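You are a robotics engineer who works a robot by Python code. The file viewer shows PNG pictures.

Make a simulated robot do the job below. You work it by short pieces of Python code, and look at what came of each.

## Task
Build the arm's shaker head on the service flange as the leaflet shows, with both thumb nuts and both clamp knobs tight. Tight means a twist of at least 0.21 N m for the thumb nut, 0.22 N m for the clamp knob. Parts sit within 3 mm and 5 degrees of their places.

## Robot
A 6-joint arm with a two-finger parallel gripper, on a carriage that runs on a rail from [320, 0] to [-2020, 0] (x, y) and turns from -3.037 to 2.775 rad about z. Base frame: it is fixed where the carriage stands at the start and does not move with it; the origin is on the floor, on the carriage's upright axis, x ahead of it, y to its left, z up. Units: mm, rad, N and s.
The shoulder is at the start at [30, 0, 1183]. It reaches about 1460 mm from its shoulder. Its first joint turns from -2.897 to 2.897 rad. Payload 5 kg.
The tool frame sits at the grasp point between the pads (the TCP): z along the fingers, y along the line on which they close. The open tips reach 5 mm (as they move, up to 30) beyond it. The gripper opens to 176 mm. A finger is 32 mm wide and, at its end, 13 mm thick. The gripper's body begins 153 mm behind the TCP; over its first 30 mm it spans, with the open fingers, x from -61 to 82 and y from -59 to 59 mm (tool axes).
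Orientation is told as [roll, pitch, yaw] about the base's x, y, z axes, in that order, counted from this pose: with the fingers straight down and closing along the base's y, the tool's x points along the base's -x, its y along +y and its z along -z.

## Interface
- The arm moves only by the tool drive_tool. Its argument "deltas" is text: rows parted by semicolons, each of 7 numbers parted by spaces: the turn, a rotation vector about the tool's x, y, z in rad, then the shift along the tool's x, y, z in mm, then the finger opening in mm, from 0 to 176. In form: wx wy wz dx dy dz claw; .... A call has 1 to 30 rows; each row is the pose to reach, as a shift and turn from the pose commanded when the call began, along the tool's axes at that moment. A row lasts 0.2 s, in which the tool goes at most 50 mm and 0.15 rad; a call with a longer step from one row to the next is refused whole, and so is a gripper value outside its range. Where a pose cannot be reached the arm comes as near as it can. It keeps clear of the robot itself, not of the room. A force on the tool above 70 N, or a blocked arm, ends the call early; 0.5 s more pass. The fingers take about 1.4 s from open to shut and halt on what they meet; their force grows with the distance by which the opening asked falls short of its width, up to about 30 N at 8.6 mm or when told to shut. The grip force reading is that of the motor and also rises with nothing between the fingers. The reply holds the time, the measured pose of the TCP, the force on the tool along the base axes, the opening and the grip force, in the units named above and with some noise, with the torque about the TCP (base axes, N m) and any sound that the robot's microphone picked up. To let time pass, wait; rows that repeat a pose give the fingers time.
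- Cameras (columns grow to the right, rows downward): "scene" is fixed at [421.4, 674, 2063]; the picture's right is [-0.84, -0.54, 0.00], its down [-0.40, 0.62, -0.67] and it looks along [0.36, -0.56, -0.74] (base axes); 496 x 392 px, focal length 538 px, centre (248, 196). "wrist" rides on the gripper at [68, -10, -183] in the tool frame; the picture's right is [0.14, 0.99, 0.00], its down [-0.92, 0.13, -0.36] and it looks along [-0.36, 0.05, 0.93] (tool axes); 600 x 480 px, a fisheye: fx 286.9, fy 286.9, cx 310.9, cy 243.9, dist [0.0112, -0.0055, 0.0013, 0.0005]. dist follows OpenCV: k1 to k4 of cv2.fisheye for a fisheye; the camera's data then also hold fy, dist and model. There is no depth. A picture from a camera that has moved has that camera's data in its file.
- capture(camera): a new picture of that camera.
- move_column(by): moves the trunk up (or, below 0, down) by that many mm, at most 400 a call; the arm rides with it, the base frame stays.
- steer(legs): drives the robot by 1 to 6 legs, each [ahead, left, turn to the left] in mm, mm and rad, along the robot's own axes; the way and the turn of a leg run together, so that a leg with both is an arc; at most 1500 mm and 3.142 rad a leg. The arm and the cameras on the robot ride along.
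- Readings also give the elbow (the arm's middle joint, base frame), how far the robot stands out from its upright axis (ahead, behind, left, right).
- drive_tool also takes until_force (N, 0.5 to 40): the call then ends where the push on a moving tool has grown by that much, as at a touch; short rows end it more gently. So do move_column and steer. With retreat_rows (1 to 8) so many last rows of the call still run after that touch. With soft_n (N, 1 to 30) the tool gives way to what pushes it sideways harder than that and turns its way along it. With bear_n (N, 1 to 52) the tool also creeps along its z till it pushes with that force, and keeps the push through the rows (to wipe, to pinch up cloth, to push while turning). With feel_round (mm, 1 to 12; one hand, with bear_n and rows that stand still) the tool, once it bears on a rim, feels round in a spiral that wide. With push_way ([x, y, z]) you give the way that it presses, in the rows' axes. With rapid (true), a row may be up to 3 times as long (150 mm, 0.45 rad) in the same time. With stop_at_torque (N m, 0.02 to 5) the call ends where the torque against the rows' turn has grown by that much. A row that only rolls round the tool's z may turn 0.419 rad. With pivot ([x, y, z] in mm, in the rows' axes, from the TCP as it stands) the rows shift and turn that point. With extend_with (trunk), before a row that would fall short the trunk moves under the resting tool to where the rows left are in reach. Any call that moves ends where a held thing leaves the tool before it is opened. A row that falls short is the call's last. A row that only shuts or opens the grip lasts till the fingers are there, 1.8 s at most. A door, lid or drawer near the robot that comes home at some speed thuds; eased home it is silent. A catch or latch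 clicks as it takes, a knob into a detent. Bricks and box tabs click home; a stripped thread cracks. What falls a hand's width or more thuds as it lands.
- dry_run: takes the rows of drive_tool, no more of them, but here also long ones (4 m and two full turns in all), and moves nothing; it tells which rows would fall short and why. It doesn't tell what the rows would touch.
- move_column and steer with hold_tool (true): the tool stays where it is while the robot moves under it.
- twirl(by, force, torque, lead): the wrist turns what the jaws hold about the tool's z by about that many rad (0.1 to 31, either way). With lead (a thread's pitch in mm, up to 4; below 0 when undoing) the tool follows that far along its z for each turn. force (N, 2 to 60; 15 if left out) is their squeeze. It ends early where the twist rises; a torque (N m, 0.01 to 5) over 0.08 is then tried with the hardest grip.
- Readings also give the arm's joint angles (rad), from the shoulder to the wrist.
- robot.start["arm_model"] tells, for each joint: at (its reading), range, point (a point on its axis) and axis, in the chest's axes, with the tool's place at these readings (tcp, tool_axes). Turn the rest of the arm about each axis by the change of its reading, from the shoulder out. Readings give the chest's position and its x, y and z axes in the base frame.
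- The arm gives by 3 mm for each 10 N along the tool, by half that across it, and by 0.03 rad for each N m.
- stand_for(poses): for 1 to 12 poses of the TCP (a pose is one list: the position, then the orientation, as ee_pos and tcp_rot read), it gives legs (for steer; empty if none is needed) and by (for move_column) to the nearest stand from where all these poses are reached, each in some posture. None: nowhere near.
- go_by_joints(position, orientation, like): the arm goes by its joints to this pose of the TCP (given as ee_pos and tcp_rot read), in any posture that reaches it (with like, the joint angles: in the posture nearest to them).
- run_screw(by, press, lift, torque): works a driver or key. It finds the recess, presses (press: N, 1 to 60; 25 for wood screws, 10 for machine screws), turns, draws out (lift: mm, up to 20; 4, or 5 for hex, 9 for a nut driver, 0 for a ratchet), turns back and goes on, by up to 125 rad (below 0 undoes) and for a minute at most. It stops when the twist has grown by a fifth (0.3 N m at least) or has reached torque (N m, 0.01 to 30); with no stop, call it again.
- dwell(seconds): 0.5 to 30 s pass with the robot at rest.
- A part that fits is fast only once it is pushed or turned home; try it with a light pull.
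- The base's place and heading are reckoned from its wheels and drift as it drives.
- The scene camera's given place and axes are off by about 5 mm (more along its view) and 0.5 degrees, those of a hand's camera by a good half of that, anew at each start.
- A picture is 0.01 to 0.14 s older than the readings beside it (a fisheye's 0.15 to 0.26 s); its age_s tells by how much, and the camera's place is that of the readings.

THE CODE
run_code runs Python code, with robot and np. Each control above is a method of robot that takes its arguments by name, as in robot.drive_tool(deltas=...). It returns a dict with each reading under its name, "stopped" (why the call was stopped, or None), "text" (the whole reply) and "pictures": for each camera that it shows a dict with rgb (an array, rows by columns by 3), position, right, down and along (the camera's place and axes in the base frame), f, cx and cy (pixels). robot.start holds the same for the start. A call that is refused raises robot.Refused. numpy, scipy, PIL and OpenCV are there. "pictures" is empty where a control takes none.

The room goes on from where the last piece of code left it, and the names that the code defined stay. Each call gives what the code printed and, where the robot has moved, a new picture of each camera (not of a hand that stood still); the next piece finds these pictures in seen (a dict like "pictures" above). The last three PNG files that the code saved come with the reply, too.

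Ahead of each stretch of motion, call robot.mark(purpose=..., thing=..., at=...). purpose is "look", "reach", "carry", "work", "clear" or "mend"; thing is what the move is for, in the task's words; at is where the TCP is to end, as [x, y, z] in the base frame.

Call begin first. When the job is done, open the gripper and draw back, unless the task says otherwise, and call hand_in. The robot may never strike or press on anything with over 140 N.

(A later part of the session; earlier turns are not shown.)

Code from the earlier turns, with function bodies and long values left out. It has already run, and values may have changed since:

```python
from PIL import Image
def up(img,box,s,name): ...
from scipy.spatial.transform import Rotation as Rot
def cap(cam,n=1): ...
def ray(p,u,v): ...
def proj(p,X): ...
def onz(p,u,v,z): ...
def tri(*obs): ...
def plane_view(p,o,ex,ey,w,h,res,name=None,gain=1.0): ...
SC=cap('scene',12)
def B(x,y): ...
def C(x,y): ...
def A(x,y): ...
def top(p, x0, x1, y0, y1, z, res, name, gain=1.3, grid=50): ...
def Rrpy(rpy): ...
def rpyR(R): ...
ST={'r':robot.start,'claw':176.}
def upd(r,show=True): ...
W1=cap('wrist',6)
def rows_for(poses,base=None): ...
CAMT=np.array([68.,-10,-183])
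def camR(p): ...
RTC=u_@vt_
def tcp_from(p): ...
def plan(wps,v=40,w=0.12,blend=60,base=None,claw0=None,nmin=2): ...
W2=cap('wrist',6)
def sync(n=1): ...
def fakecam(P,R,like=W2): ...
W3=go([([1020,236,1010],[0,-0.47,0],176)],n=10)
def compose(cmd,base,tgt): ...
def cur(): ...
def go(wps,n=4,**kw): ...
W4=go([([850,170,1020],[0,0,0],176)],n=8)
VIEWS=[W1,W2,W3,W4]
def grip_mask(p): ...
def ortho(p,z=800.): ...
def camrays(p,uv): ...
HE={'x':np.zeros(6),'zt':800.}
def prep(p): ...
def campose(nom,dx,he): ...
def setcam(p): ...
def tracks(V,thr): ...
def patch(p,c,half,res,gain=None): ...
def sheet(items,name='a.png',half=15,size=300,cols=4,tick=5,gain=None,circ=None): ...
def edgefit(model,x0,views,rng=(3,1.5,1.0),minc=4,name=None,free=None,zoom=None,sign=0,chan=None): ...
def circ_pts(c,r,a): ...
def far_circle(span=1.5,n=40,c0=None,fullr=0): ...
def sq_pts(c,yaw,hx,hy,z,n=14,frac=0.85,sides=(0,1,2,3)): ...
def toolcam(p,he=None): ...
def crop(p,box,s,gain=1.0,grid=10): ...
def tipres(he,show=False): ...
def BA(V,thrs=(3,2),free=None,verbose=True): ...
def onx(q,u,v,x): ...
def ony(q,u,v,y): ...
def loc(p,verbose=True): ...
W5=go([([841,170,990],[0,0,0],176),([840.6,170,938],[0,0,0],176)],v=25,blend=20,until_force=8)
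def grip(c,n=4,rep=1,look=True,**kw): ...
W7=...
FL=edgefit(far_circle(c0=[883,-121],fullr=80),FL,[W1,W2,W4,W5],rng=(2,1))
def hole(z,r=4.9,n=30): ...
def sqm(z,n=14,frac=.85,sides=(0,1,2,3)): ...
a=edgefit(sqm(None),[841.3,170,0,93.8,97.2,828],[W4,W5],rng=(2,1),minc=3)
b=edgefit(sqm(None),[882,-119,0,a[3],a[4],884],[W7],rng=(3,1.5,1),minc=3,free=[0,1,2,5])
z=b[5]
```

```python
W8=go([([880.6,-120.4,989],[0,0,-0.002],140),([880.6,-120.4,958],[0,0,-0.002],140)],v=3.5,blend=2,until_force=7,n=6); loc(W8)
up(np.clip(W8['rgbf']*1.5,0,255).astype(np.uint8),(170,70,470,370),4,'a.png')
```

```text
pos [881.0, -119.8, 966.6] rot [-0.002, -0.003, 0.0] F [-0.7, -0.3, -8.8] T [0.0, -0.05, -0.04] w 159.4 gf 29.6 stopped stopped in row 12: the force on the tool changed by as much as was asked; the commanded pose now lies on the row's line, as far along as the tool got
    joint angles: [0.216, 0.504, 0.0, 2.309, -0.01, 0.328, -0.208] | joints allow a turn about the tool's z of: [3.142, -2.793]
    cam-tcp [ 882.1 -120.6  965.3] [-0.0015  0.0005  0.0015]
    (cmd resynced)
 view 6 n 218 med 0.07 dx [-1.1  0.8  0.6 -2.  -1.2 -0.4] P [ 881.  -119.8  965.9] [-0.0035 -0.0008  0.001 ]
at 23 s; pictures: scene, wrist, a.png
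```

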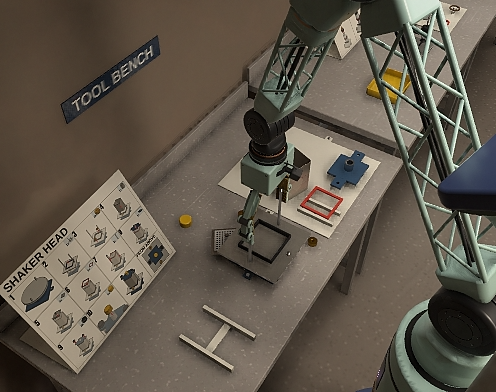

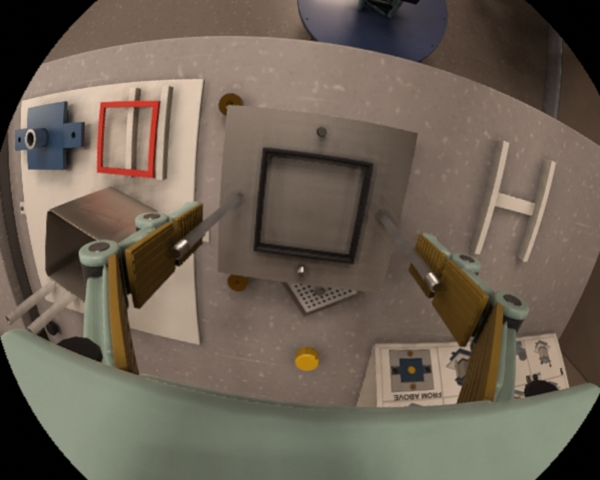

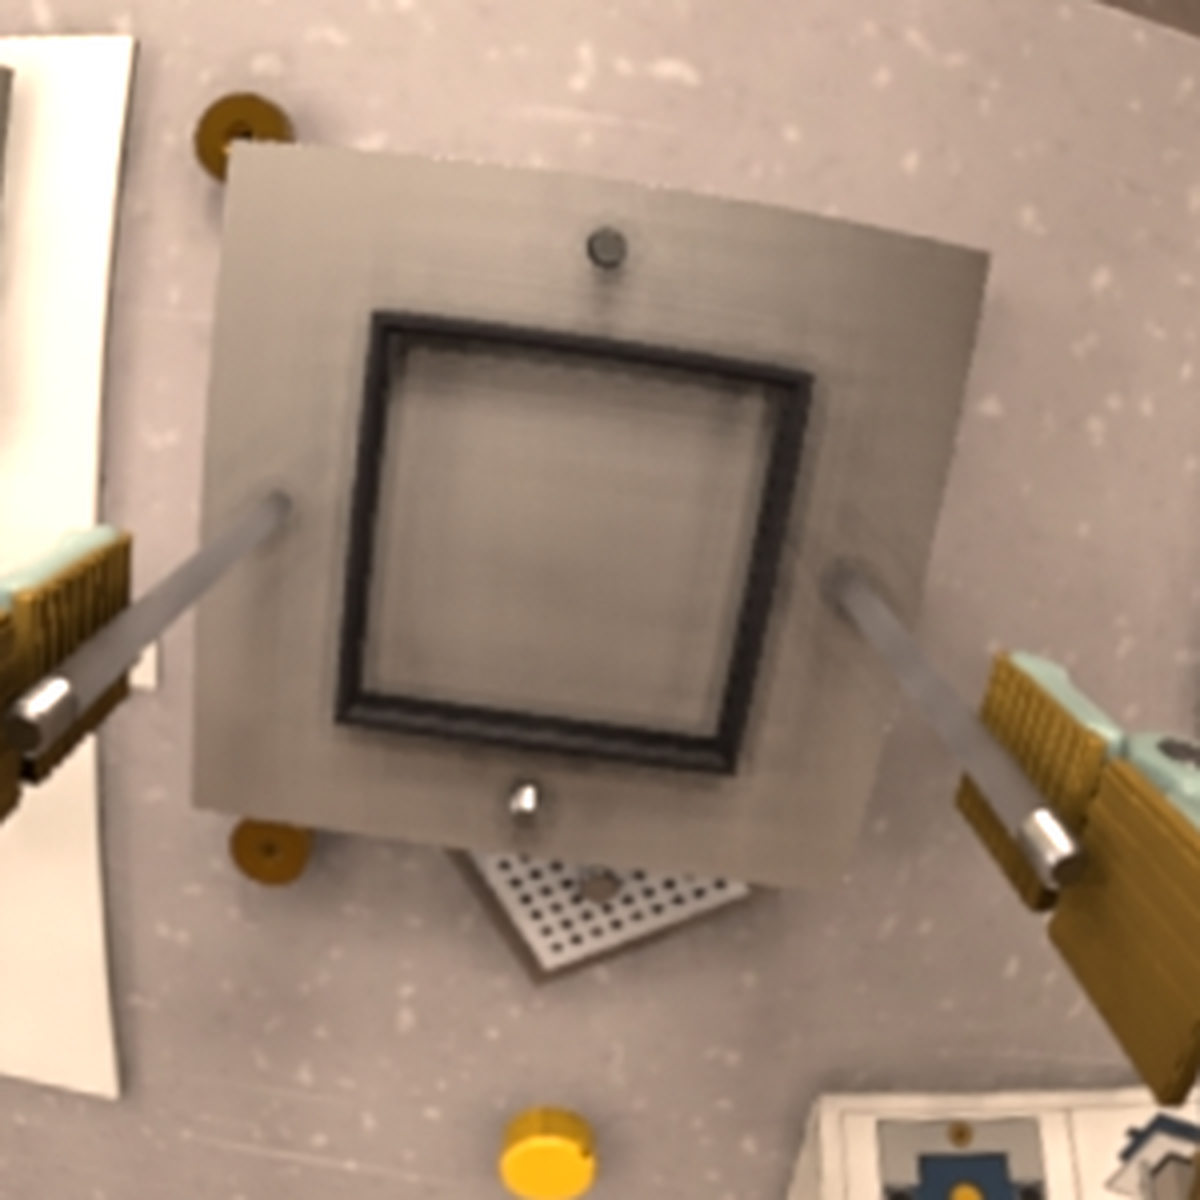

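```python
def go(wps,n=4,v=40,w=0.12,blend=60,dry=False,look=True,**kw):
    poses,b=plan(wps,v,w,blend)
    assert len(poses)<=30,len(poses)
    rows=rows_for(poses,b)
    if dry: print(len(poses),robot.dry_run(deltas=rows)['text']); return
    r=robot.drive_tool(deltas=rows,**kw); ST['claw']=wps[-1][2]; ST['yaw']=wps[-1][1][2]; upd(r)
    p=sync(n); p['width']=r['gripper_width']
    ST['cmd']=(np.array(wps[-1][0],float),Rrpy(wps[-1][1]))
    if r['stopped'] or kw.get('bear_n') or kw.get('soft_n'):
        m=(ST['pose'][0]+np.array(r['ee_pos']))/2-np.array(r['contact_force'])*[.15,.15,.3]
        PP=[(b[0],b[1])]+[(q[0],q[1]) for q in poses]; best=None
        for (a,Ra),(c,Rc_) in zip(PP[:-1],PP[1:]):
            t=np.clip((m-a)@(c-a)/max((c-a)@(c-a),1e-9),0,1); x=a+t*(c-a); d=np.linalg.norm(x-m)
            if best is None or d<best[0]: best=(d,x,Rc_)
        ST['cmd']=(best[1],best[2]) if r['stopped'] and not kw.get('soft_n') else (m,best[2])
        print('    cmd now',np.round(ST['cmd'][0],1))
    p['cmd']=ST['cmd']
    if look: loc(p)
    return p
ST['cmd']=(np.array([880.6,-120.4,968.4]),Rrpy([0,0,-0.002]))
W9=go([([880.6,-120.4,962.5],[0,0,-0.002],140)],v=2.5,n=6)
print(edgefit(sqm(None),[881,-119.5,0,a[3],a[4],856],[W9],rng=(3,1.5,1),minc=3,free=[0,1,2,5]))
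```

```text
pos [879.7, -120.4, 965.3] rot [-0.002, -0.003, 0.0] F [1.0, 1.4, 4.1] T [1.07, -0.05, 0.09] w 159.4 gf 29.8 stopped None
    joint angles: [0.218, 0.506, 0.0, 2.309, -0.009, 0.326, -0.213] | joints allow a turn about the tool's z of: [3.142, -2.793]
    cam-tcp [ 881.7 -120.1  964.7] [-0.0019 -0.001  -0.0002]
 view 7 n 221 med 0.07 dx [-0.4  0.5  0.5 -1.4 -1.4  1.2] P [ 881.3 -119.5  965.2] [-0.0033 -0.0024  0.001 ]
fit [ 8.80594e+02 -1.19474e+02 -1.00000e-03  9.35320e+01  9.71880e+01
  8.59181e+02] sd [0.124 0.13  0.002 0.288] n 49 med res 0.21
[ 8.80593740e+02 -1.19474092e+02 -1.03965971e-03  9.35322063e+01
  9.71877536e+01  8.59180780e+02]
at 24 s; pictures: scene, wrist
```

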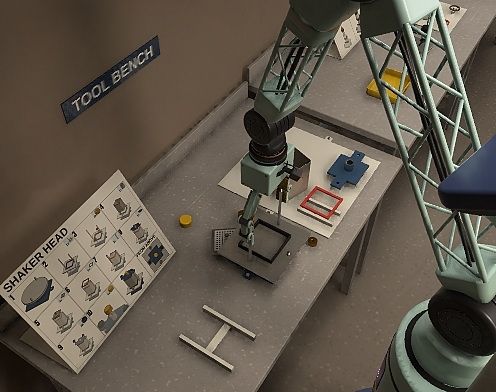

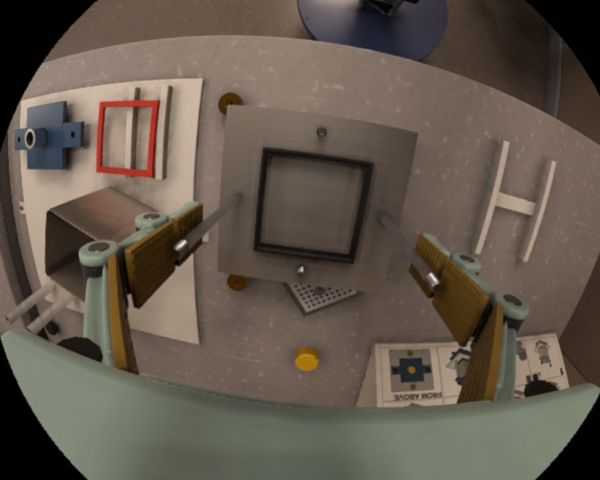

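```python
def cyl_sil(n=24,top_full=True):
    # x: cx,cy,r,ztop,zbot ; silhouette of an upright cylinder
    def m(x,p):
        d=np.array(x[:2])-p['position'][:2]; a0=np.arctan2(d[1],d[0])
        A_,A2=circ_pts([x[0],x[1],x[3]],x[2],a0+np.linspace(-1.45,1.45,n))
        B_,B2=circ_pts([x[0],x[1],x[4]],x[2],a0+np.pi+np.linspace(-1.45,1.45,n))
        return np.vstack([A_,B_]),np.vstack([A2,B2])
    return m
blue=lambda im: im[...,2]
N1=edgefit(cyl_sil(),[785,-229,13,815,800],[W1,W2,W4,W5],rng=(3,1.5,1),name='a.png',chan=blue,zoom=380)
N2=edgefit(cyl_sil(),[1012,-203,13,815,800],[W2,W3],rng=(4,2,1),name='b.png',chan=blue,zoom=450)
top(W2,770,915,90,250,829,0.15,'c.png',1.8,grid=10)
```

```text
fit [ 782.349 -228.489   13.683  815.05   803.647] sd [0.079 0.085 0.1   0.248 0.295] n 171 med res 0.11
fit [1009.875 -203.312   13.44   815.489  803.159] sd [0.163 0.16  0.129 0.292 0.402] n 85 med res 0.11
at 24 s; pictures: a.png, b.png, c.png
```

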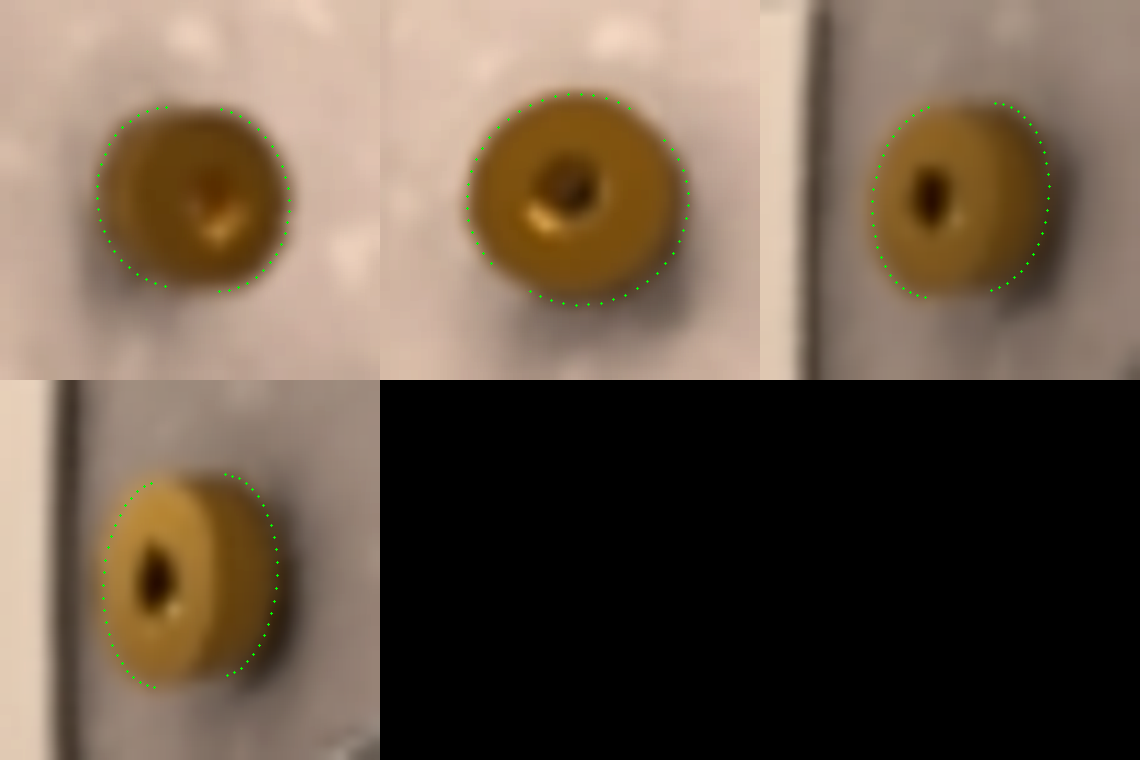

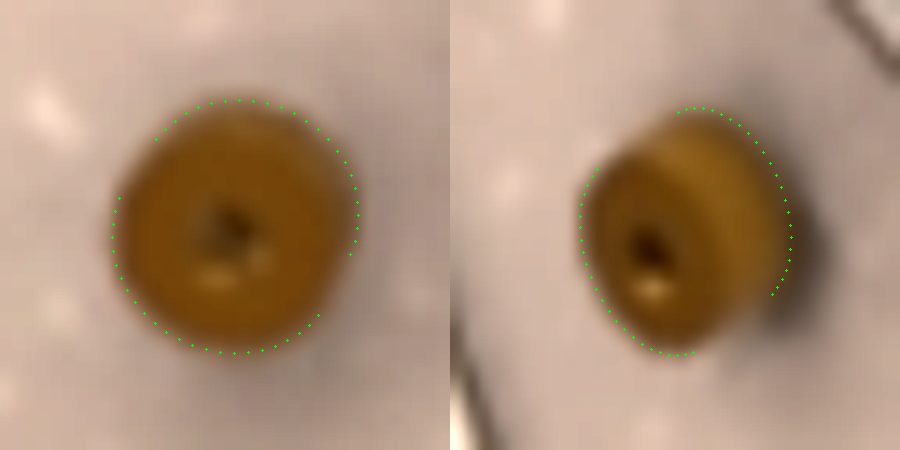

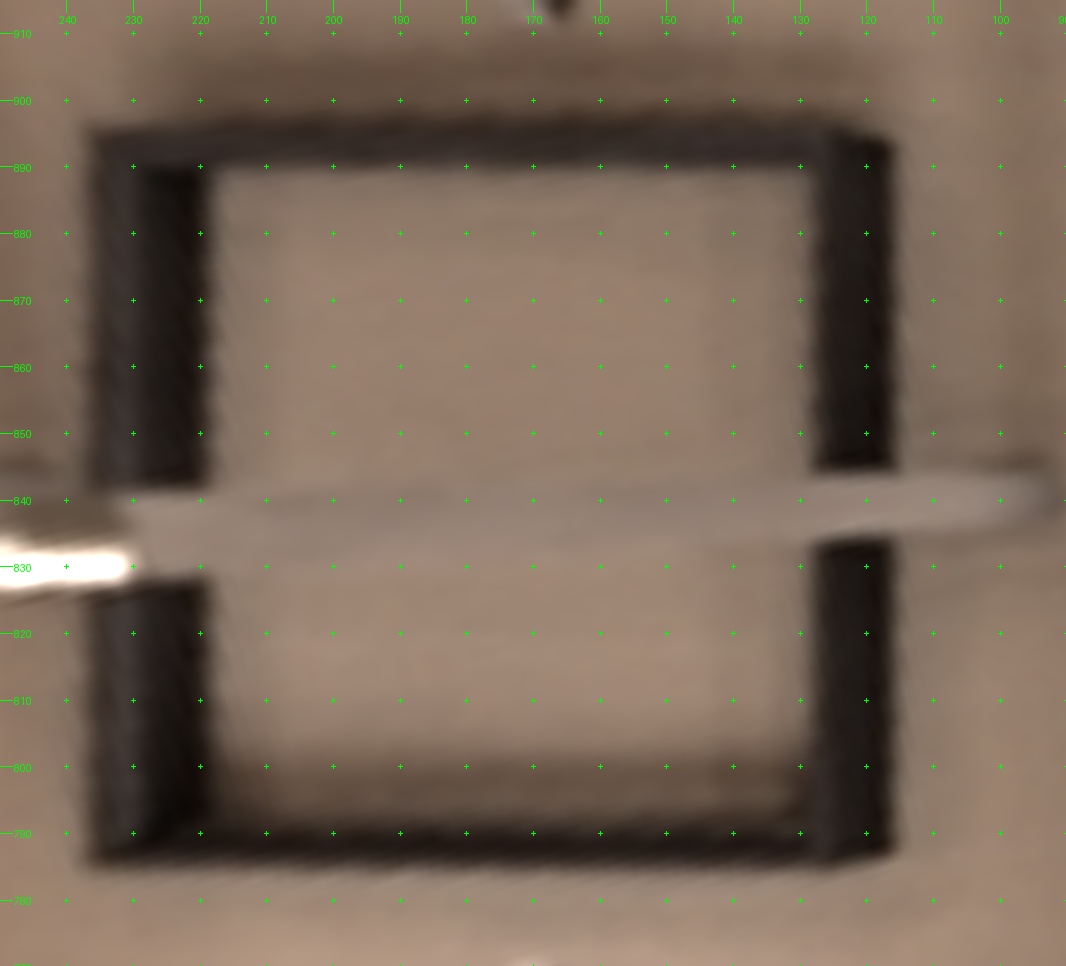

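```python
def frame_model(x,p):
    # cx,cy,yaw,outer half,zplate,ztop
    Xs=[];X2s=[]; d=p['position'][:2]-x[:2]; out=[d[0]>54,d[1]>54,d[0]<-54,d[1]<-54]
    for k in range(4):
        A_,B_=sq_pts(x[:2],x[2],x[3],x[3],x[4] if out[k] else x[5],14,.8,(k,)); Xs.append(A_);X2s.append(B_)
    return np.vstack(Xs),np.vstack(X2s)
fr=edgefit(frame_model,[840.5,170.5,0,54,828,839],[W1,W2,W4,W5],rng=(1.5,1),minc=8,name='a.png')
fr=edgefit(frame_model,[840.5,170.5,0,54,828,839],[W2,W4,W5],rng=(1.5,1),minc=8)
fr=edgefit(frame_model,[840.5,170.5,0,54,828,839],[W2,W4,W5],rng=(1.5,1),minc=8,free=[0,1,2,3,5])
a_=crop(W7,(150,195,210,280),10); b_=crop(W7,(400,228,460,313),10)
Image.fromarray(np.hstack([np.array(a_),np.array(b_)])).save('b.png')
sheet([(W7,[840,170,822],110),(W9,[840,170,822],110)],'c.png',size=600,cols=2,tick=10)
```

```text
fit [ 8.40860e+02  1.70513e+02 -3.00000e-03  5.39110e+01  8.27906e+02
  8.41396e+02] sd [0.077 0.076 0.002 0.078 0.23  0.268] n 183 med res 0.11
fit [ 8.40869e+02  1.70526e+02 -3.00000e-03  5.39230e+01  8.27836e+02
  8.41378e+02] sd [0.088 0.079 0.002 0.09  0.308 0.304] n 147 med res 0.11
fit [ 8.40878e+02  1.70518e+02 -3.00000e-03  5.39440e+01  8.28000e+02
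  8.41322e+02] sd [0.088 0.075 0.002 0.083 0.297] n 147 med res 0.11
at 24 s; pictures: a.png, b.png, c.png
```

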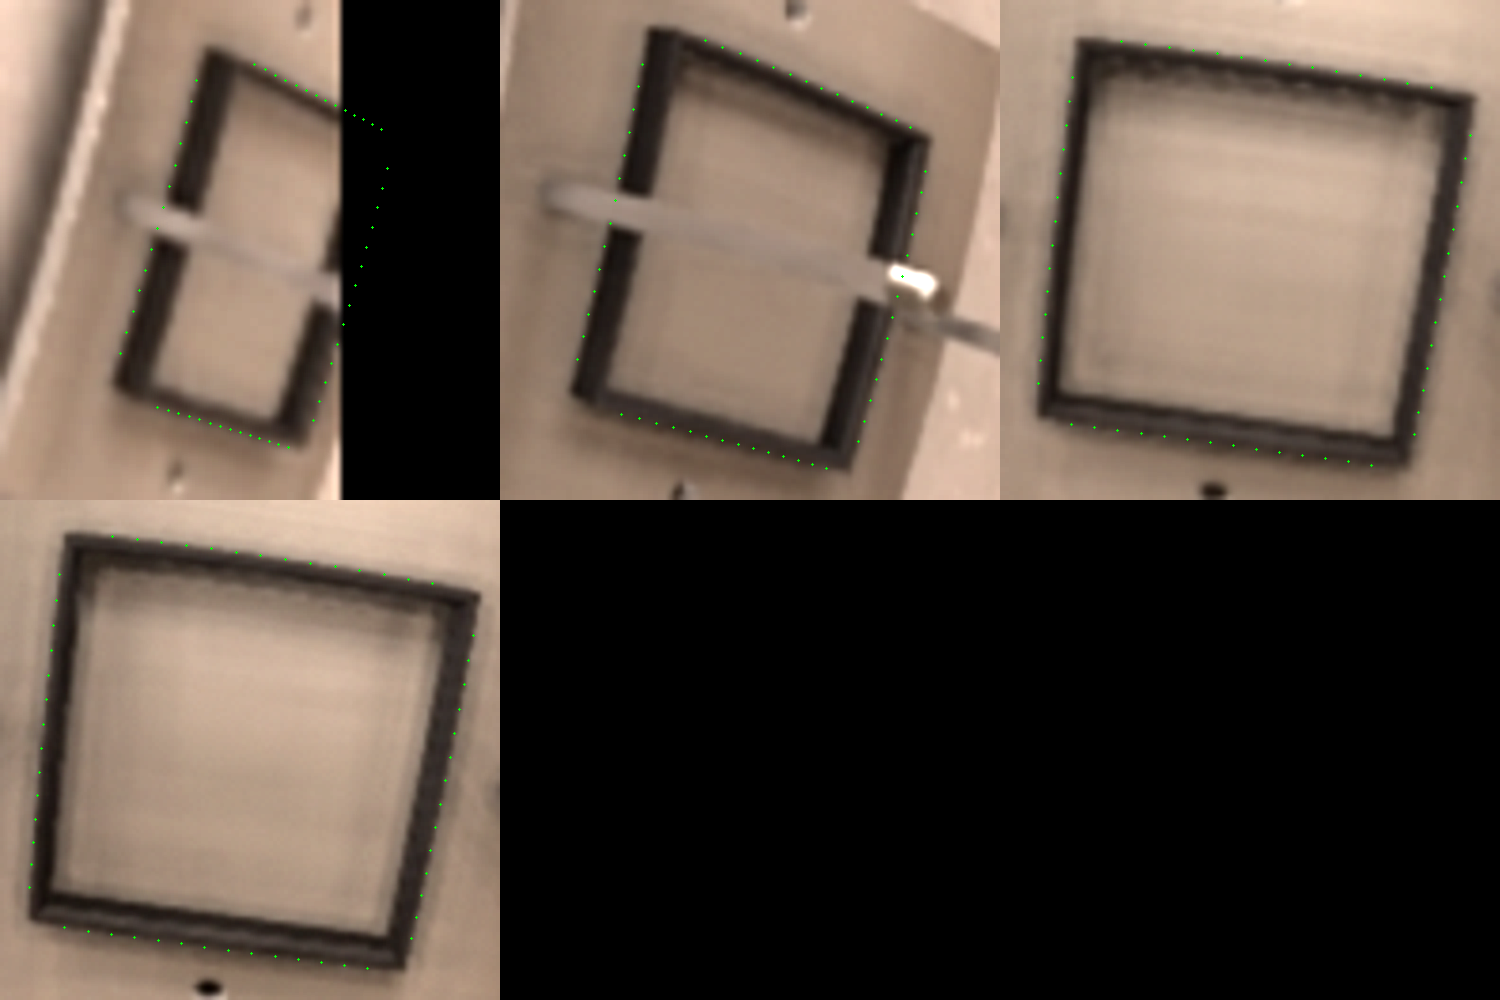

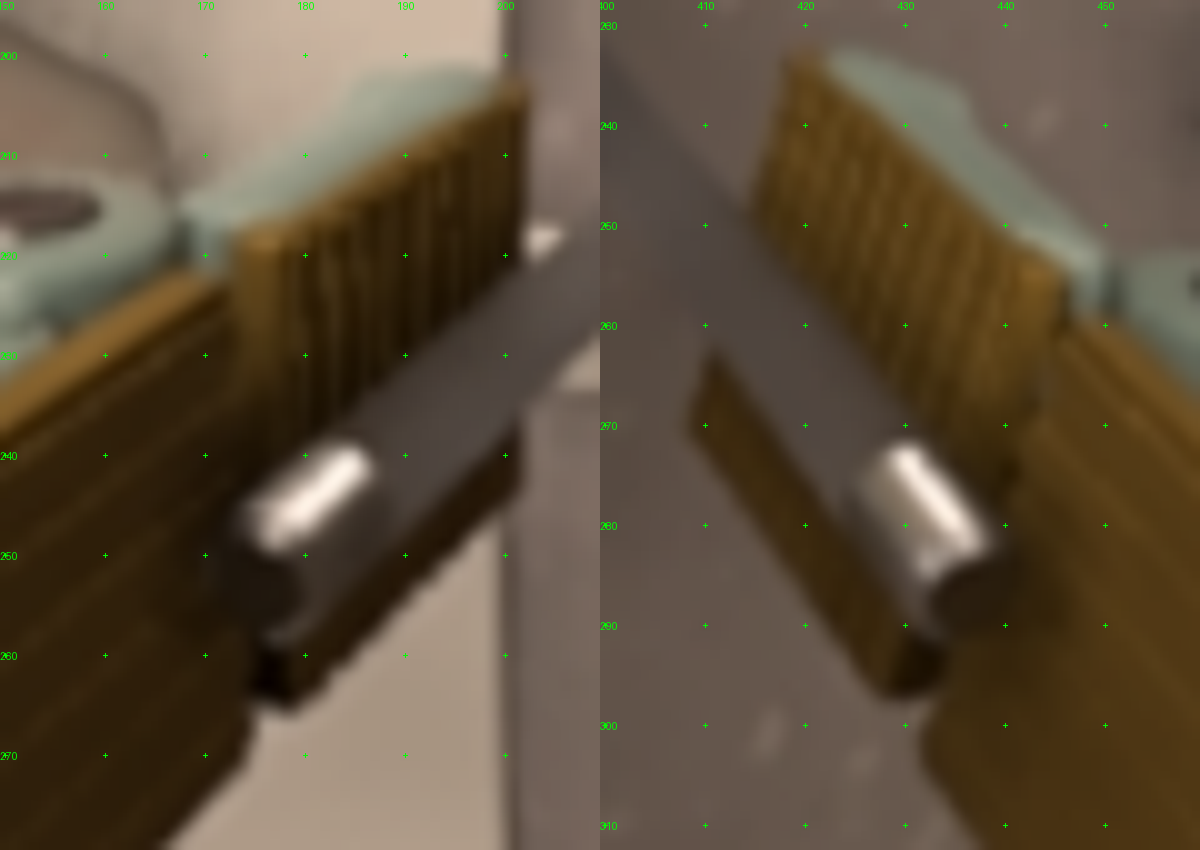

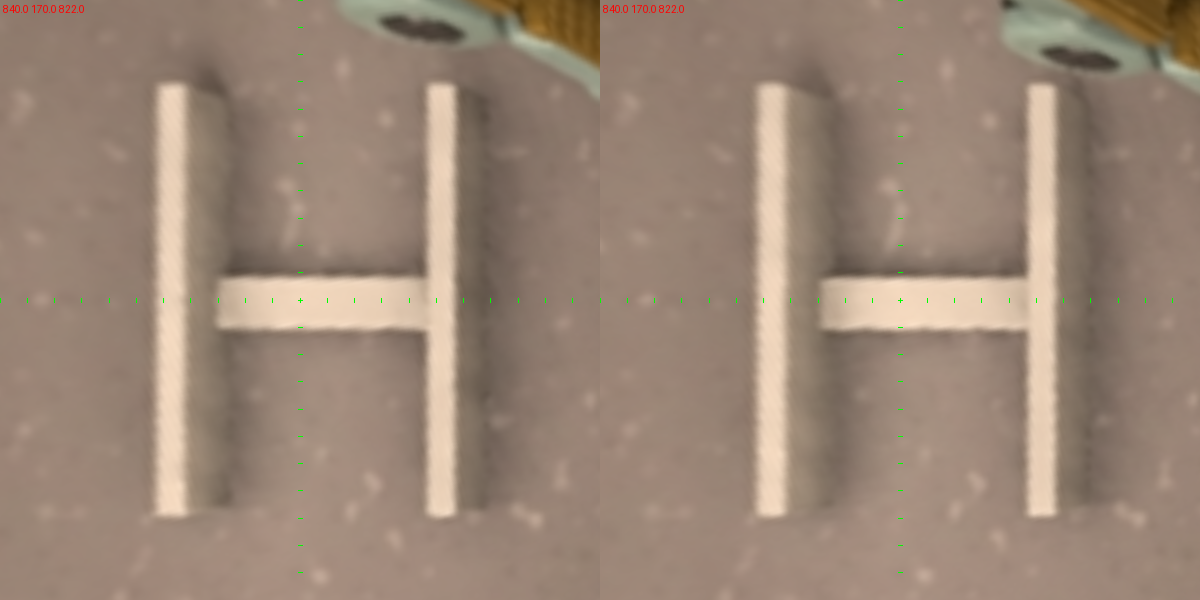

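```python
def tipfit(uv,w):
    he=HE['x']; Rc=Rot.from_rotvec(he[3:]).as_matrix()@RTC; C=CAMT+he[:3]; d=camrays(W1,uv)@Rc.T; s=d[:,:2]/d[:,2:]
    h=w/((s[2,1]+s[3,1]-s[0,1]-s[1,1])/2); X=C[:2]+s*h; print(np.round(X,1).tolist(),'ztip',C[2]+h)
tipfit([(188.5,204.0),(188.3,246.0),(431.5,237.0),(420.6,275.0)],175.7)
tipfit([(202.3,203.0),(201.7,243.3),(418.2,233.0),(408,270)],159.4)
def tipz(w): return np.interp(w,[0,30,60,90,120,140,160,176],[29,30,30,28,23,18,11,5])
def gboxes(w):
    t=tipz(w); B_=[]
    for s in (1,-1):
        for (y0,y1,z0,z1,hx) in ((w/2,w/2+14,t-35,t,16),(w/2,w/2+30,t-105,t-35,20),(min(w/2,25),max(w/2+30,60),-160,t-105,20)):
            B_.append((np.array([-hx,min(s*y0,s*y1),z0]),np.array([hx,max(s*y0,s*y1),z1])))
    B_.append((np.array([-61,-59,-183]),np.array([82,59,-153]))); B_.append((np.array([-68,-66,-330]),np.array([105,66,-183])))
    return B_
def cyl_cloud(c,r,z0,z1,step=4):
    a=np.linspace(0,2*np.pi,max(8,int(2*np.pi*r/step)),endpoint=False); return np.array([[c[0]+r*np.cos(t),c[1]+r*np.sin(t),z] for t in a for z in np.linspace(z0,z1,max(2,int((z1-z0)/step)+1))])
def box_cloud(c,yaw,hx,hy,z0,z1,step=3):
    return np.vstack([sq_pts(c,yaw,hx,hy,z,int(2*max(hx,hy)/step),1.0)[0] for z in np.linspace(z0,z1,max(2,int((z1-z0)/5)+1))])
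PC=np.array([880.8,-119.5])
OBS={'rodR':cyl_cloud(PC+[0,-76],4,858,1011),'rodL':cyl_cloud(PC+[0,76],4,858,1011),'plate':box_cloud(PC,0,93.6,97.2,850,858),'frame':box_cloud(PC,0,54,54,858,871.5),
 'can':box_cloud([955,-381],-0.33,47,47,802,932),'sp1':cyl_cloud([1104,-533],8,802,945),'sp2':cyl_cloud([1104,-602],8,802,945),'lid':cyl_cloud([823,-543],14,824,853)}
def clear(wps,v=40,w=0.12,blend=60,skip=(),base=None,claw0=None):
    poses,b=plan(wps,v,w,blend,base,claw0); out={}
    PP=[(b[0],b[1],ST['claw'] if claw0 is None else claw0)]+poses; fine=[]
    for A_,B_ in zip(PP[:-1],PP[1:]):
        rv=Rot.from_matrix(A_[1].T@B_[1]).as_rotvec()
        for t in (.33,.66,1): fine.append((A_[0]+t*(B_[0]-A_[0]),A_[1]@Rot.from_rotvec(rv*t).as_matrix(),A_[2]+t*(B_[2]-A_[2])))
    for k,X in OBS.items():
        if k in skip: continue
        best=(1e9,0)
        for i,(P,R,c) in enumerate(fine):
            L=(X-P)@R
            for j,(lo,hi) in enumerate(gboxes(min(c,176))):
                d=np.linalg.norm(np.maximum(np.maximum(lo-L,L-hi),0),axis=1).min()
                if d<best[0]: best=(d,i//3,j)
        if best[0]<60: out[k]=(round(best[0],1),'row',best[1],'box',best[2])
    print(len(poses),'rows',out)
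ya=np.radians(55)
wp=[([830,-120.4,975],[0,0,0],176),([782.3,-228.5,950],[0,0,ya],50),([782.3,-228.5,875],[0,0,ya],46)]
clear(wp,blend=[30,40],claw0=176)
clear([([782.3,-228.5,836],[0,0,ya],28)],base=(np.array([782.3,-228.5,875]),Rrpy([0,0,ya])),claw0=46)
go(wp,blend=[30,40],dry=True)
```

```text
[[15.9, -87.7], [-16.2, -88.1], [15.7, 87.6], [-15.4, 88.0]] ztip 2.2876361626563266
[[15.7, -79.8], [-15.7, -79.9], [15.1, 79.5], [-15.7, 79.6]] ztip 9.434963316920772
13 rows {'rodR': (np.float64(8.9), 'row', 0, 'box', 3), 'rodL': (np.float64(6.8), 'row', 1, 'box', 0), 'plate': (np.float64(11.9), 'row', 12, 'box', 3), 'frame': (np.float64(54.4), 'row', 12, 'box', 4)}
2 rows {'rodR': (np.float64(14.1), 'row', 1, 'box', 7), 'plate': (np.float64(3.5), 'row', 1, 'box', 4), 'frame': (np.float64(51.4), 'row', 1, 'box', 4)}
13 every row is in reach
at 24 s; pictures: scene, wrist
```

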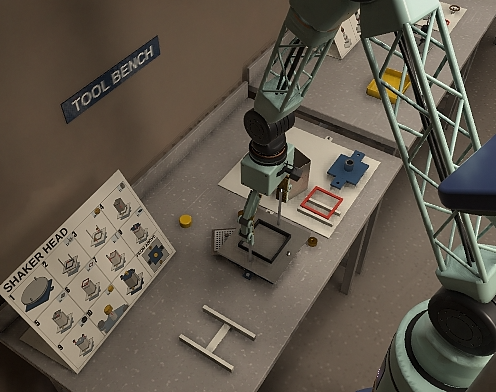

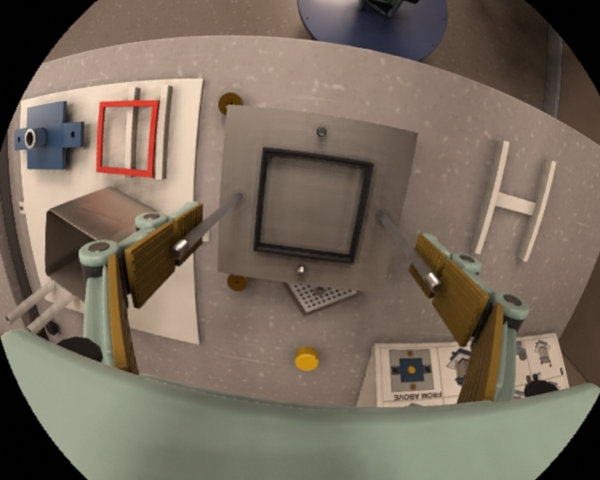

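```python
robot.mark(purpose='clear',thing='base plate',at=[830,-120,972])
Wa=grip(176,n=6); loc(Wa)
robot.mark(purpose='reach',thing='first thumb nut',at=[782.3,-228.5,836])
wp=[([830,-120.4,972],[0,0,0],176),([782.3,-228.5,985],[0,0,ya],44)]
Wb=go(wp,blend=[30],n=6)
r=upd(robot.move_column(by=-120)); print(r['text'])
Wc=sync(6); Wc['width']=r['gripper_width']; loc(Wc)
crop(Wc,(220,130,400,310),6,1.6).save('a.png')
```

```text
pos [879.8, -120.5, 965.1] rot [-0.002, -0.004, 0.0] F [0.2, -0.3, 0.1] T [0.01, -0.03, 0.03] w 176.0 gf 0.1 stopped None
    mean force: [-0.03, 0.18, -2.49] | joint angles: [0.218, 0.506, 0.0, 2.309, -0.007, 0.325, -0.213] | joints allow a turn about the tool's z of: [3.142, -2.793]
    cam-tcp [ 881.7 -120.2  964.5] [-0.0019 -0.0023 -0.0002]
 view 8 n 236 med 0.07 dx [-0.8  0.2  0.3 -0.7  1.3  1.3] P [ 880.9 -120.   964.8] [-0.0026 -0.001   0.0011]
pos [782.5, -227.5, 982.1] rot [-0.004, -0.001, 0.955] F [0.0, 0.7, 0.4] T [-0.02, -0.03, 0.01] w 44.3 gf 0.0 stopped None
    joint angles: [0.48, 0.433, 0.0, 2.419, 0.005, 0.286, -1.442] | joints allow a turn about the tool's z of: [4.363, -1.571]
    cam-tcp [ 781.9 -227.7  983.6] [-0.0033 -0.0014  0.9566]
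 view 9 n 83 med 0.11 dx [ 0.4  0.1 -0.4  2.8 -1.7  1.3] P [ 782.3 -227.6  983.2] [-0.0031 -0.0047  0.9579]
pos [782.4, -227.5, 864.2] rot [-0.005, -0.001, 0.963] F [0.3, 1.0, -0.6] T [0.01, 0.01, 0.02] w 44.3 gf 0.1 stopped None
    joint angles: [0.478, 0.431, 0.0, 2.417, 0.002, 0.288, -1.447]
clock: 30.0
ee_pos: [782.4, -227.5, 864.2]
tcp_rot: [-0.005, -0.001, 0.963]
contact_force: [0.3, 1.0, -0.6]
torque: [0.01, 0.01, 0.02]
gripper_width: 44.3
grasp_force: 0.1
joint angles: [0.478, 0.431, 0.0, 2.417, 0.002, 0.288, -1.447]
elbow: [623.2, -144.1, 1633.2]
trunk travel left (down, up): [-30.0, 320.0]
robot x, y, heading: [317.4, 3.2, -0.003]
stands out: [538.0, 2567.0, 353.0, 310.0]
chest position: [316.6, 0.6, 1063.9]
chest axes: [[1.0, -0.003, -0.0001], [0.003, 1.0, 0.0], [0.0001, 0.0, 1.0]]
    cam-tcp [ 784.  -229.5  864.1] [-0.0035 -0.0016  0.9661]
 view 10 n 39 med 0.06 dx [-1.1  1.6 -0.4 -1.3  0.9 -1.8] P [ 782.9 -227.9  863.6] [-0.0034  0.      0.9642]
at 30 s; pictures: scene, wrist, a.png
```

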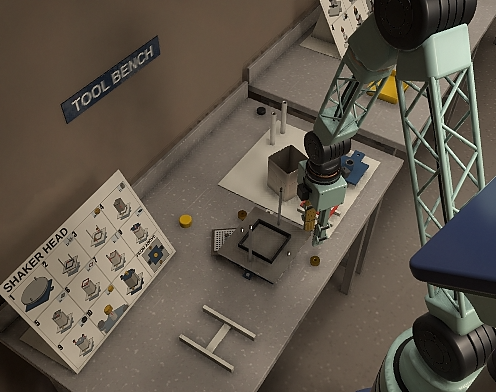

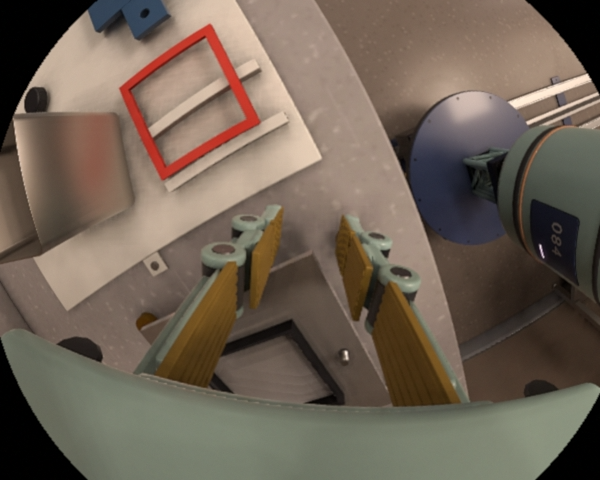

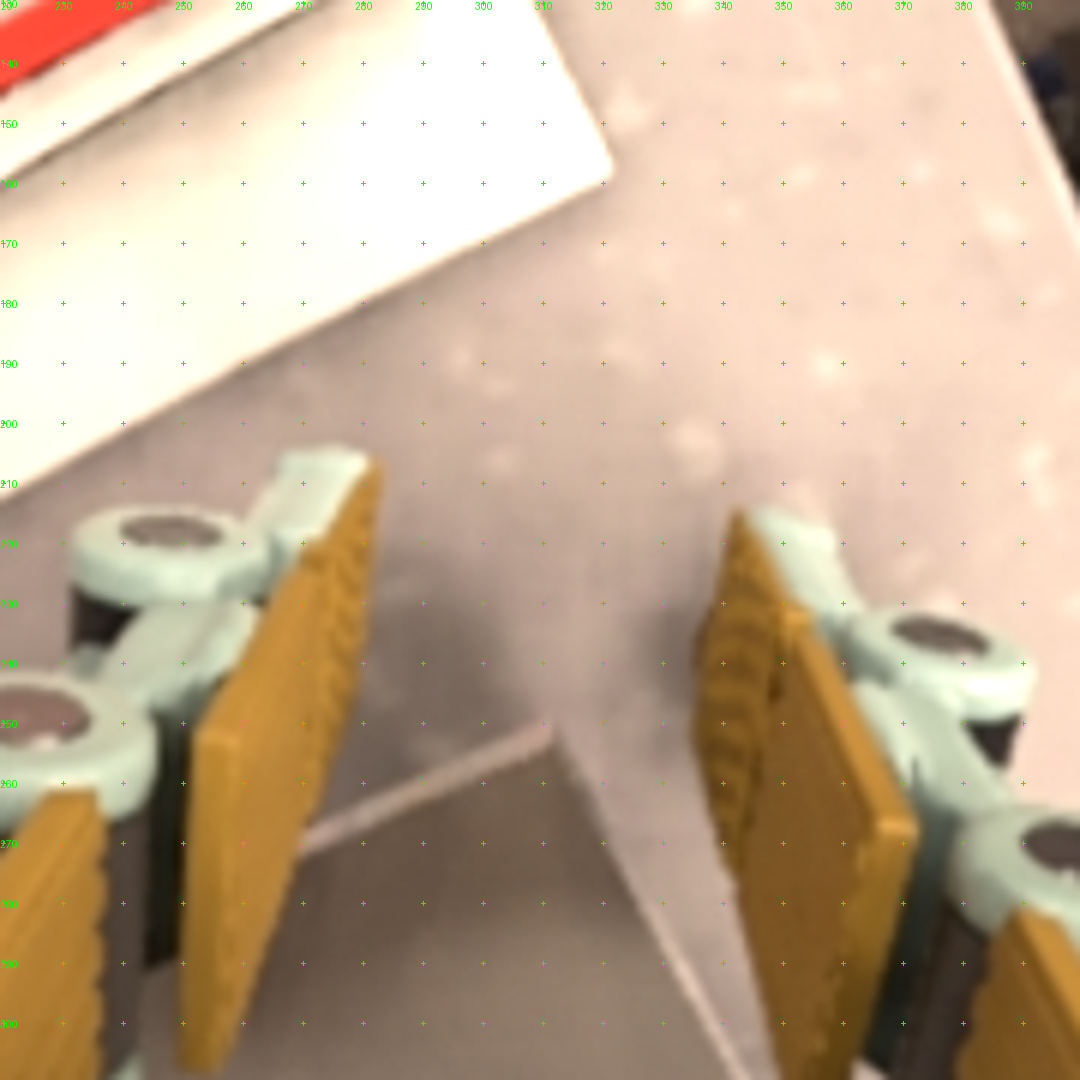

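```python
S2=cap('scene',6)
Image.fromarray(np.hstack([np.array(crop(SC,(260,190,360,300),7,1.5)),np.array(crop(S2,(260,190,360,300),7,1.5))])).save('a.png')
Image.fromarray(np.hstack([Wa['rgb'],Wb['rgb']])).resize((1680,672)).save('b.png')
print(onz(S2,315,260,812))
for p in (Wa,Wb,Wc): print(proj(p,[782.3,-228.5,815]),proj(p,onz(S2,315,260,812)))
```

```text
[ 743.89079626 -172.01899472  812.        ]
[229.13829951 104.06060134] [281.96476949  76.02018515]
[310.60293503 192.72319624] [357.0746672  217.59407258]
[310.09142801 220.77695157] [376.18488532 255.4306478 ]
at 30 s; pictures: a.png, b.png
```

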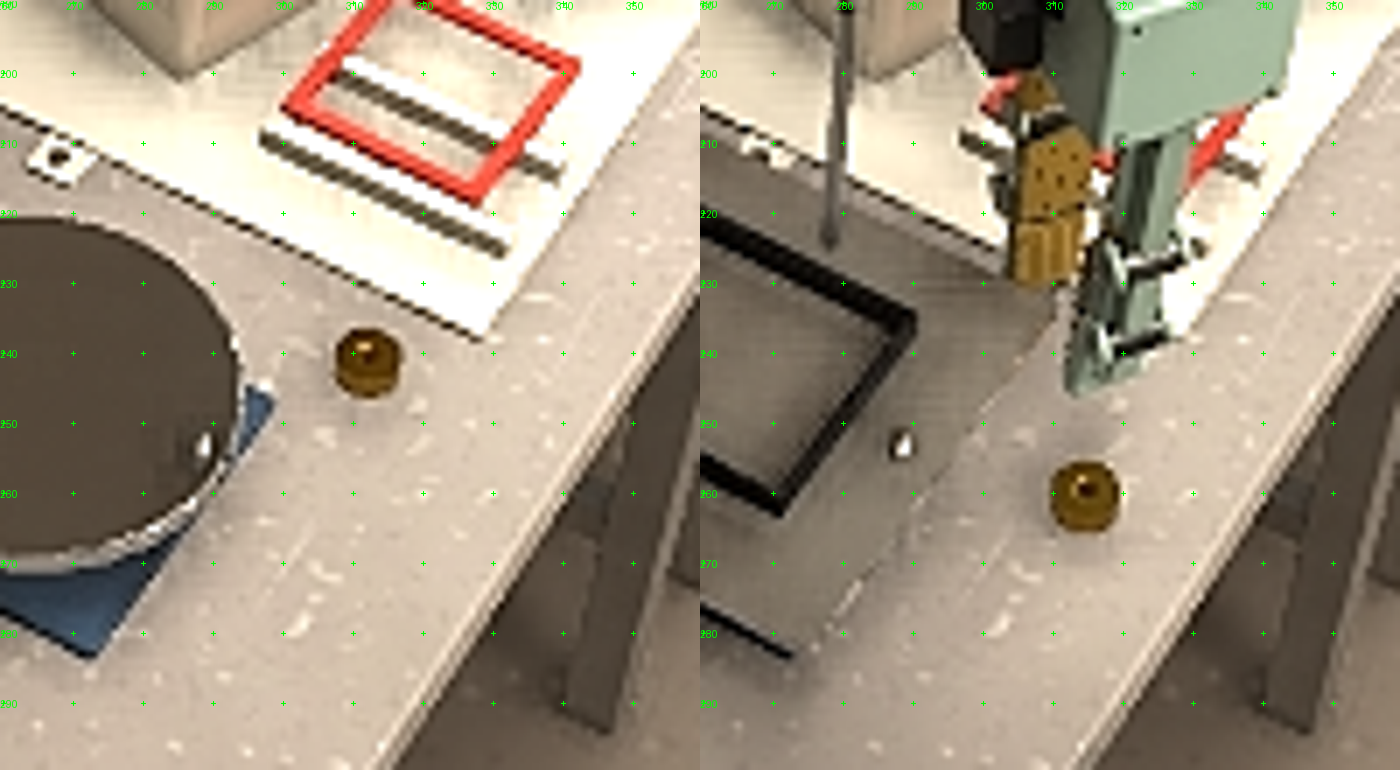

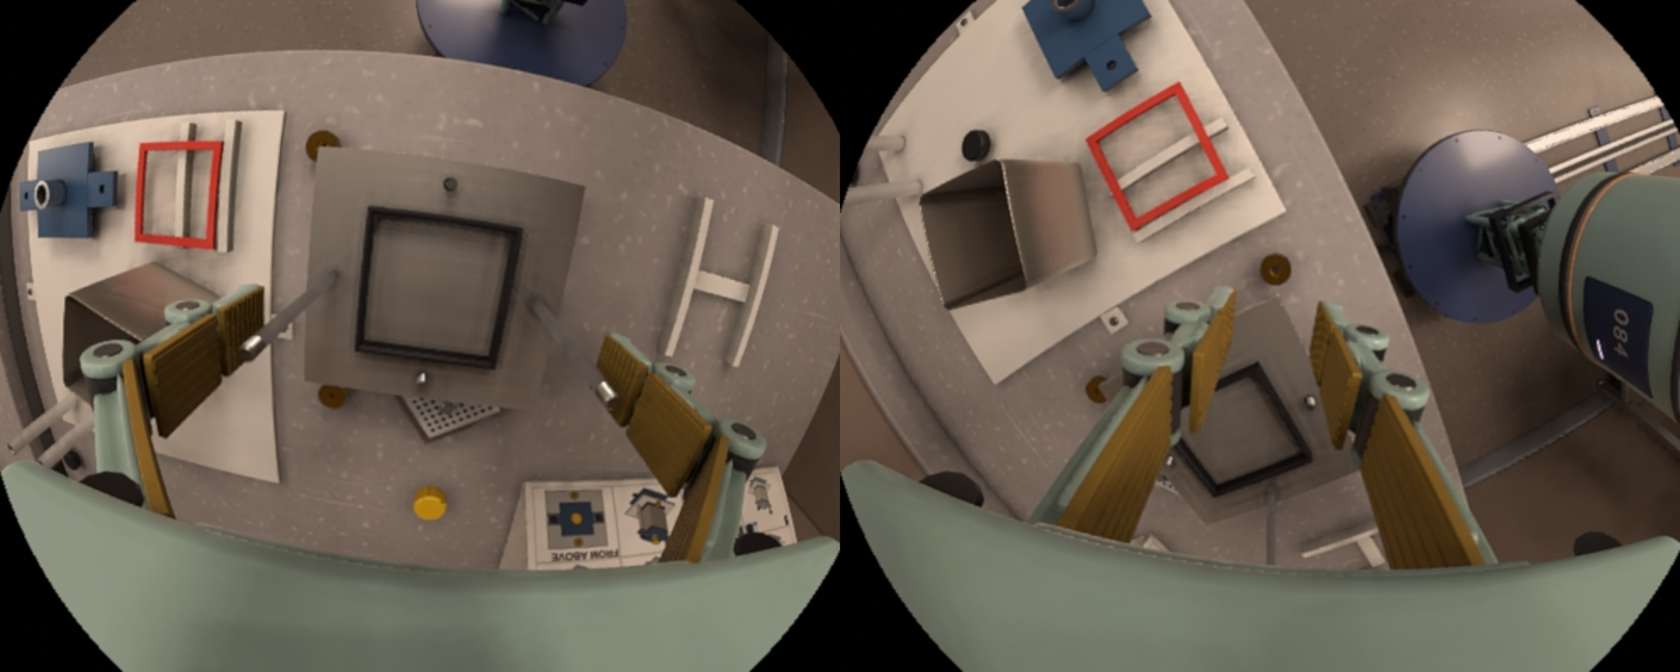

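```python
ST['cmd']=(np.array([782.3,-228.5,865.]),Rrpy([0,0,ya]))
def B7(x,y): return (260+x/7-.5,190+y/7-.5)
o=onz(SC,*B7(368,362),808); n_=onz(S2,*B7(1085-700,496),808); print(o,n_)
nn=n_-o+[782.35,-228.5,0]; print(nn)
wp=[([748,-232,866],[0,0,0.6],44),([nn[0],nn[1],862],[0,0,0],44)]
clear(wp,blend=[25]); go(wp,blend=[25],dry=True)
go(wp+[([nn[0],nn[1],835],[0,0,0],44)],blend=[25,5],dry=True)
tipfit([(283.0,206.5),(278.6,243),(342,214.5),(335,249)],44.3)
Image.fromarray(np.hstack([np.array(crop(Wc,(255,195,305,275),12,1.4)),np.array(crop(Wc,(325,200,375,280),12,1.4))])).save('a.png')
```

```text
[ 783.69184923 -229.06713776  808.        ] [ 745.52758355 -172.86462786  808.        ]
[ 744.18573432 -172.2974901     0.        ]
11 rows {'rodR': (np.float64(20.8), 'row', 0, 'box', 6), 'plate': (np.float64(11.6), 'row', 0, 'box', 3), 'frame': (np.float64(53.9), 'row', 0, 'box', 4)}
11 every row is in reach
12 every row is in reach
[[16.4, -22.0], [-13.0, -22.3], [16.4, 22.5], [-11.8, 21.9]] ztip 23.94038221564881
at 30 s; pictures: scene, wrist, a.png
```

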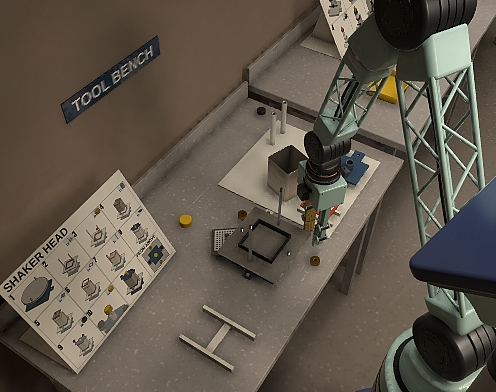

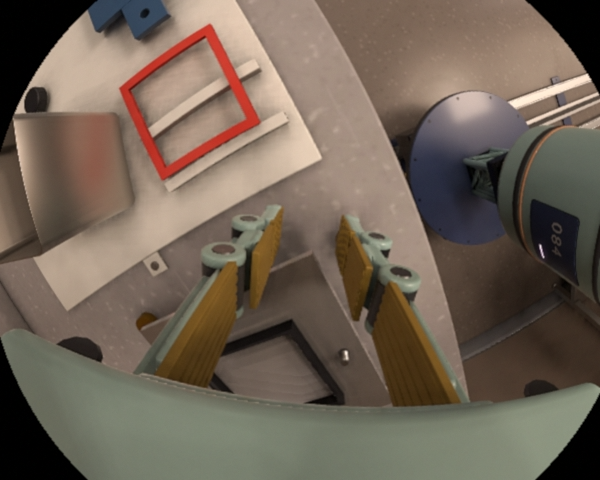

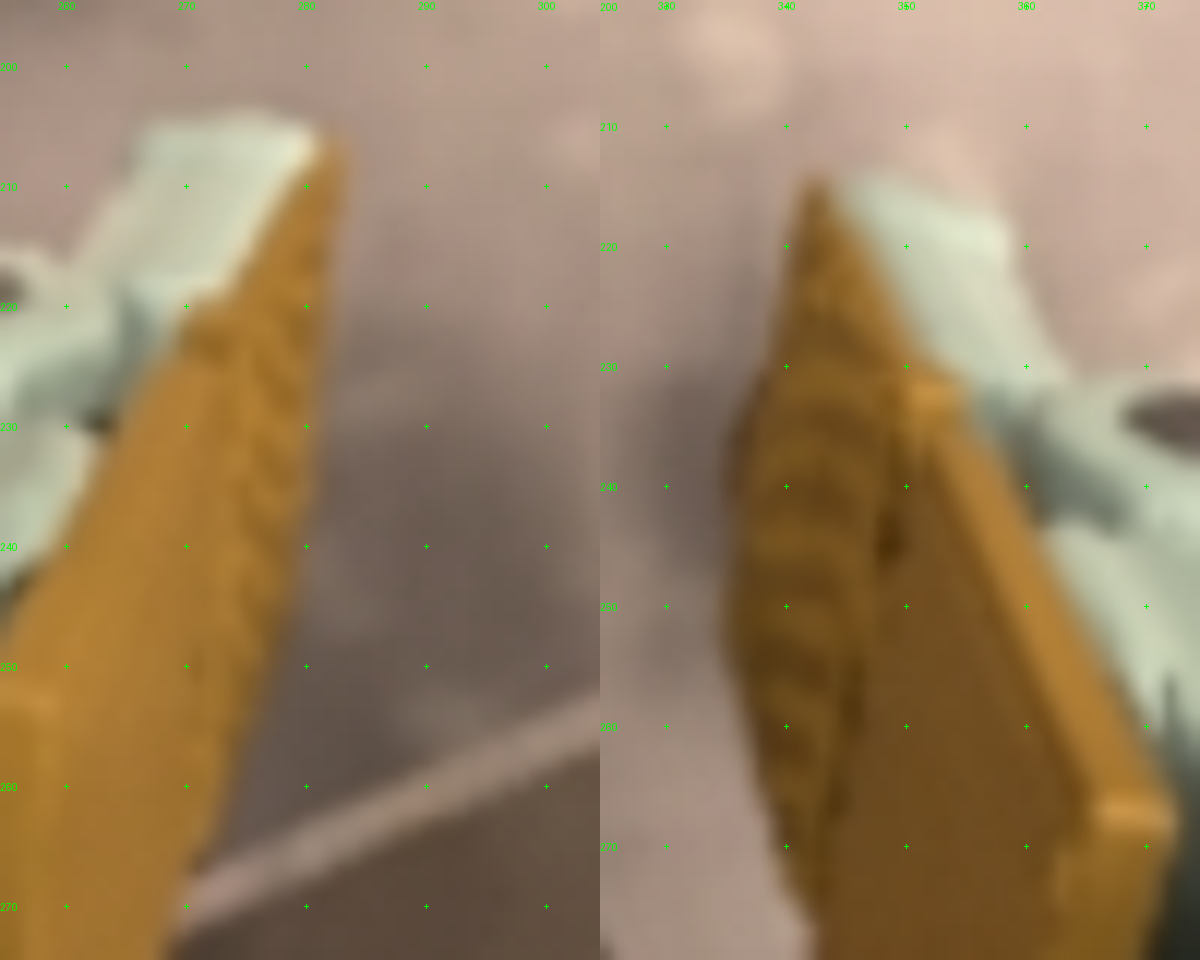

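```python
robot.mark(purpose='reach',thing='first thumb nut',at=[744,-172,836])
Wd=go(wp,blend=[25],n=6)
n1=edgefit(cyl_sil(),[744,-172,13.6,815.2,803],[Wd],rng=(4,2,1),name='a.png',chan=blue,zoom=700,free=[0,1,2])
```

```text
pos [745.3, -172.3, 860.8] rot [-0.002, 0.004, 0.001] F [-0.7, 0.5, 0.6] T [-0.01, -0.02, -0.01] w 44.3 gf 0.2 stopped None
    joint angles: [0.401, 0.398, 0.0, 2.534, -0.016, 0.211, -0.387] | joints allow a turn about the tool's z of: [3.316, -2.618]
    cam-tcp [ 745.5 -171.   860.4] [-0.0008  0.0056  0.0012]
 view 11 n 81 med 0.09 dx [-0.5  0.1 -1.  -2.3 -1.3 -1.4] P [ 744.9 -170.8  859.4] [-0.0032  0.0043 -0.0002]
fit [ 742.554 -169.487   13.861  815.2    803.   ] sd [0.082 0.084 0.059] n 45 med res 0.14
at 33 s; pictures: scene, wrist, a.png
```

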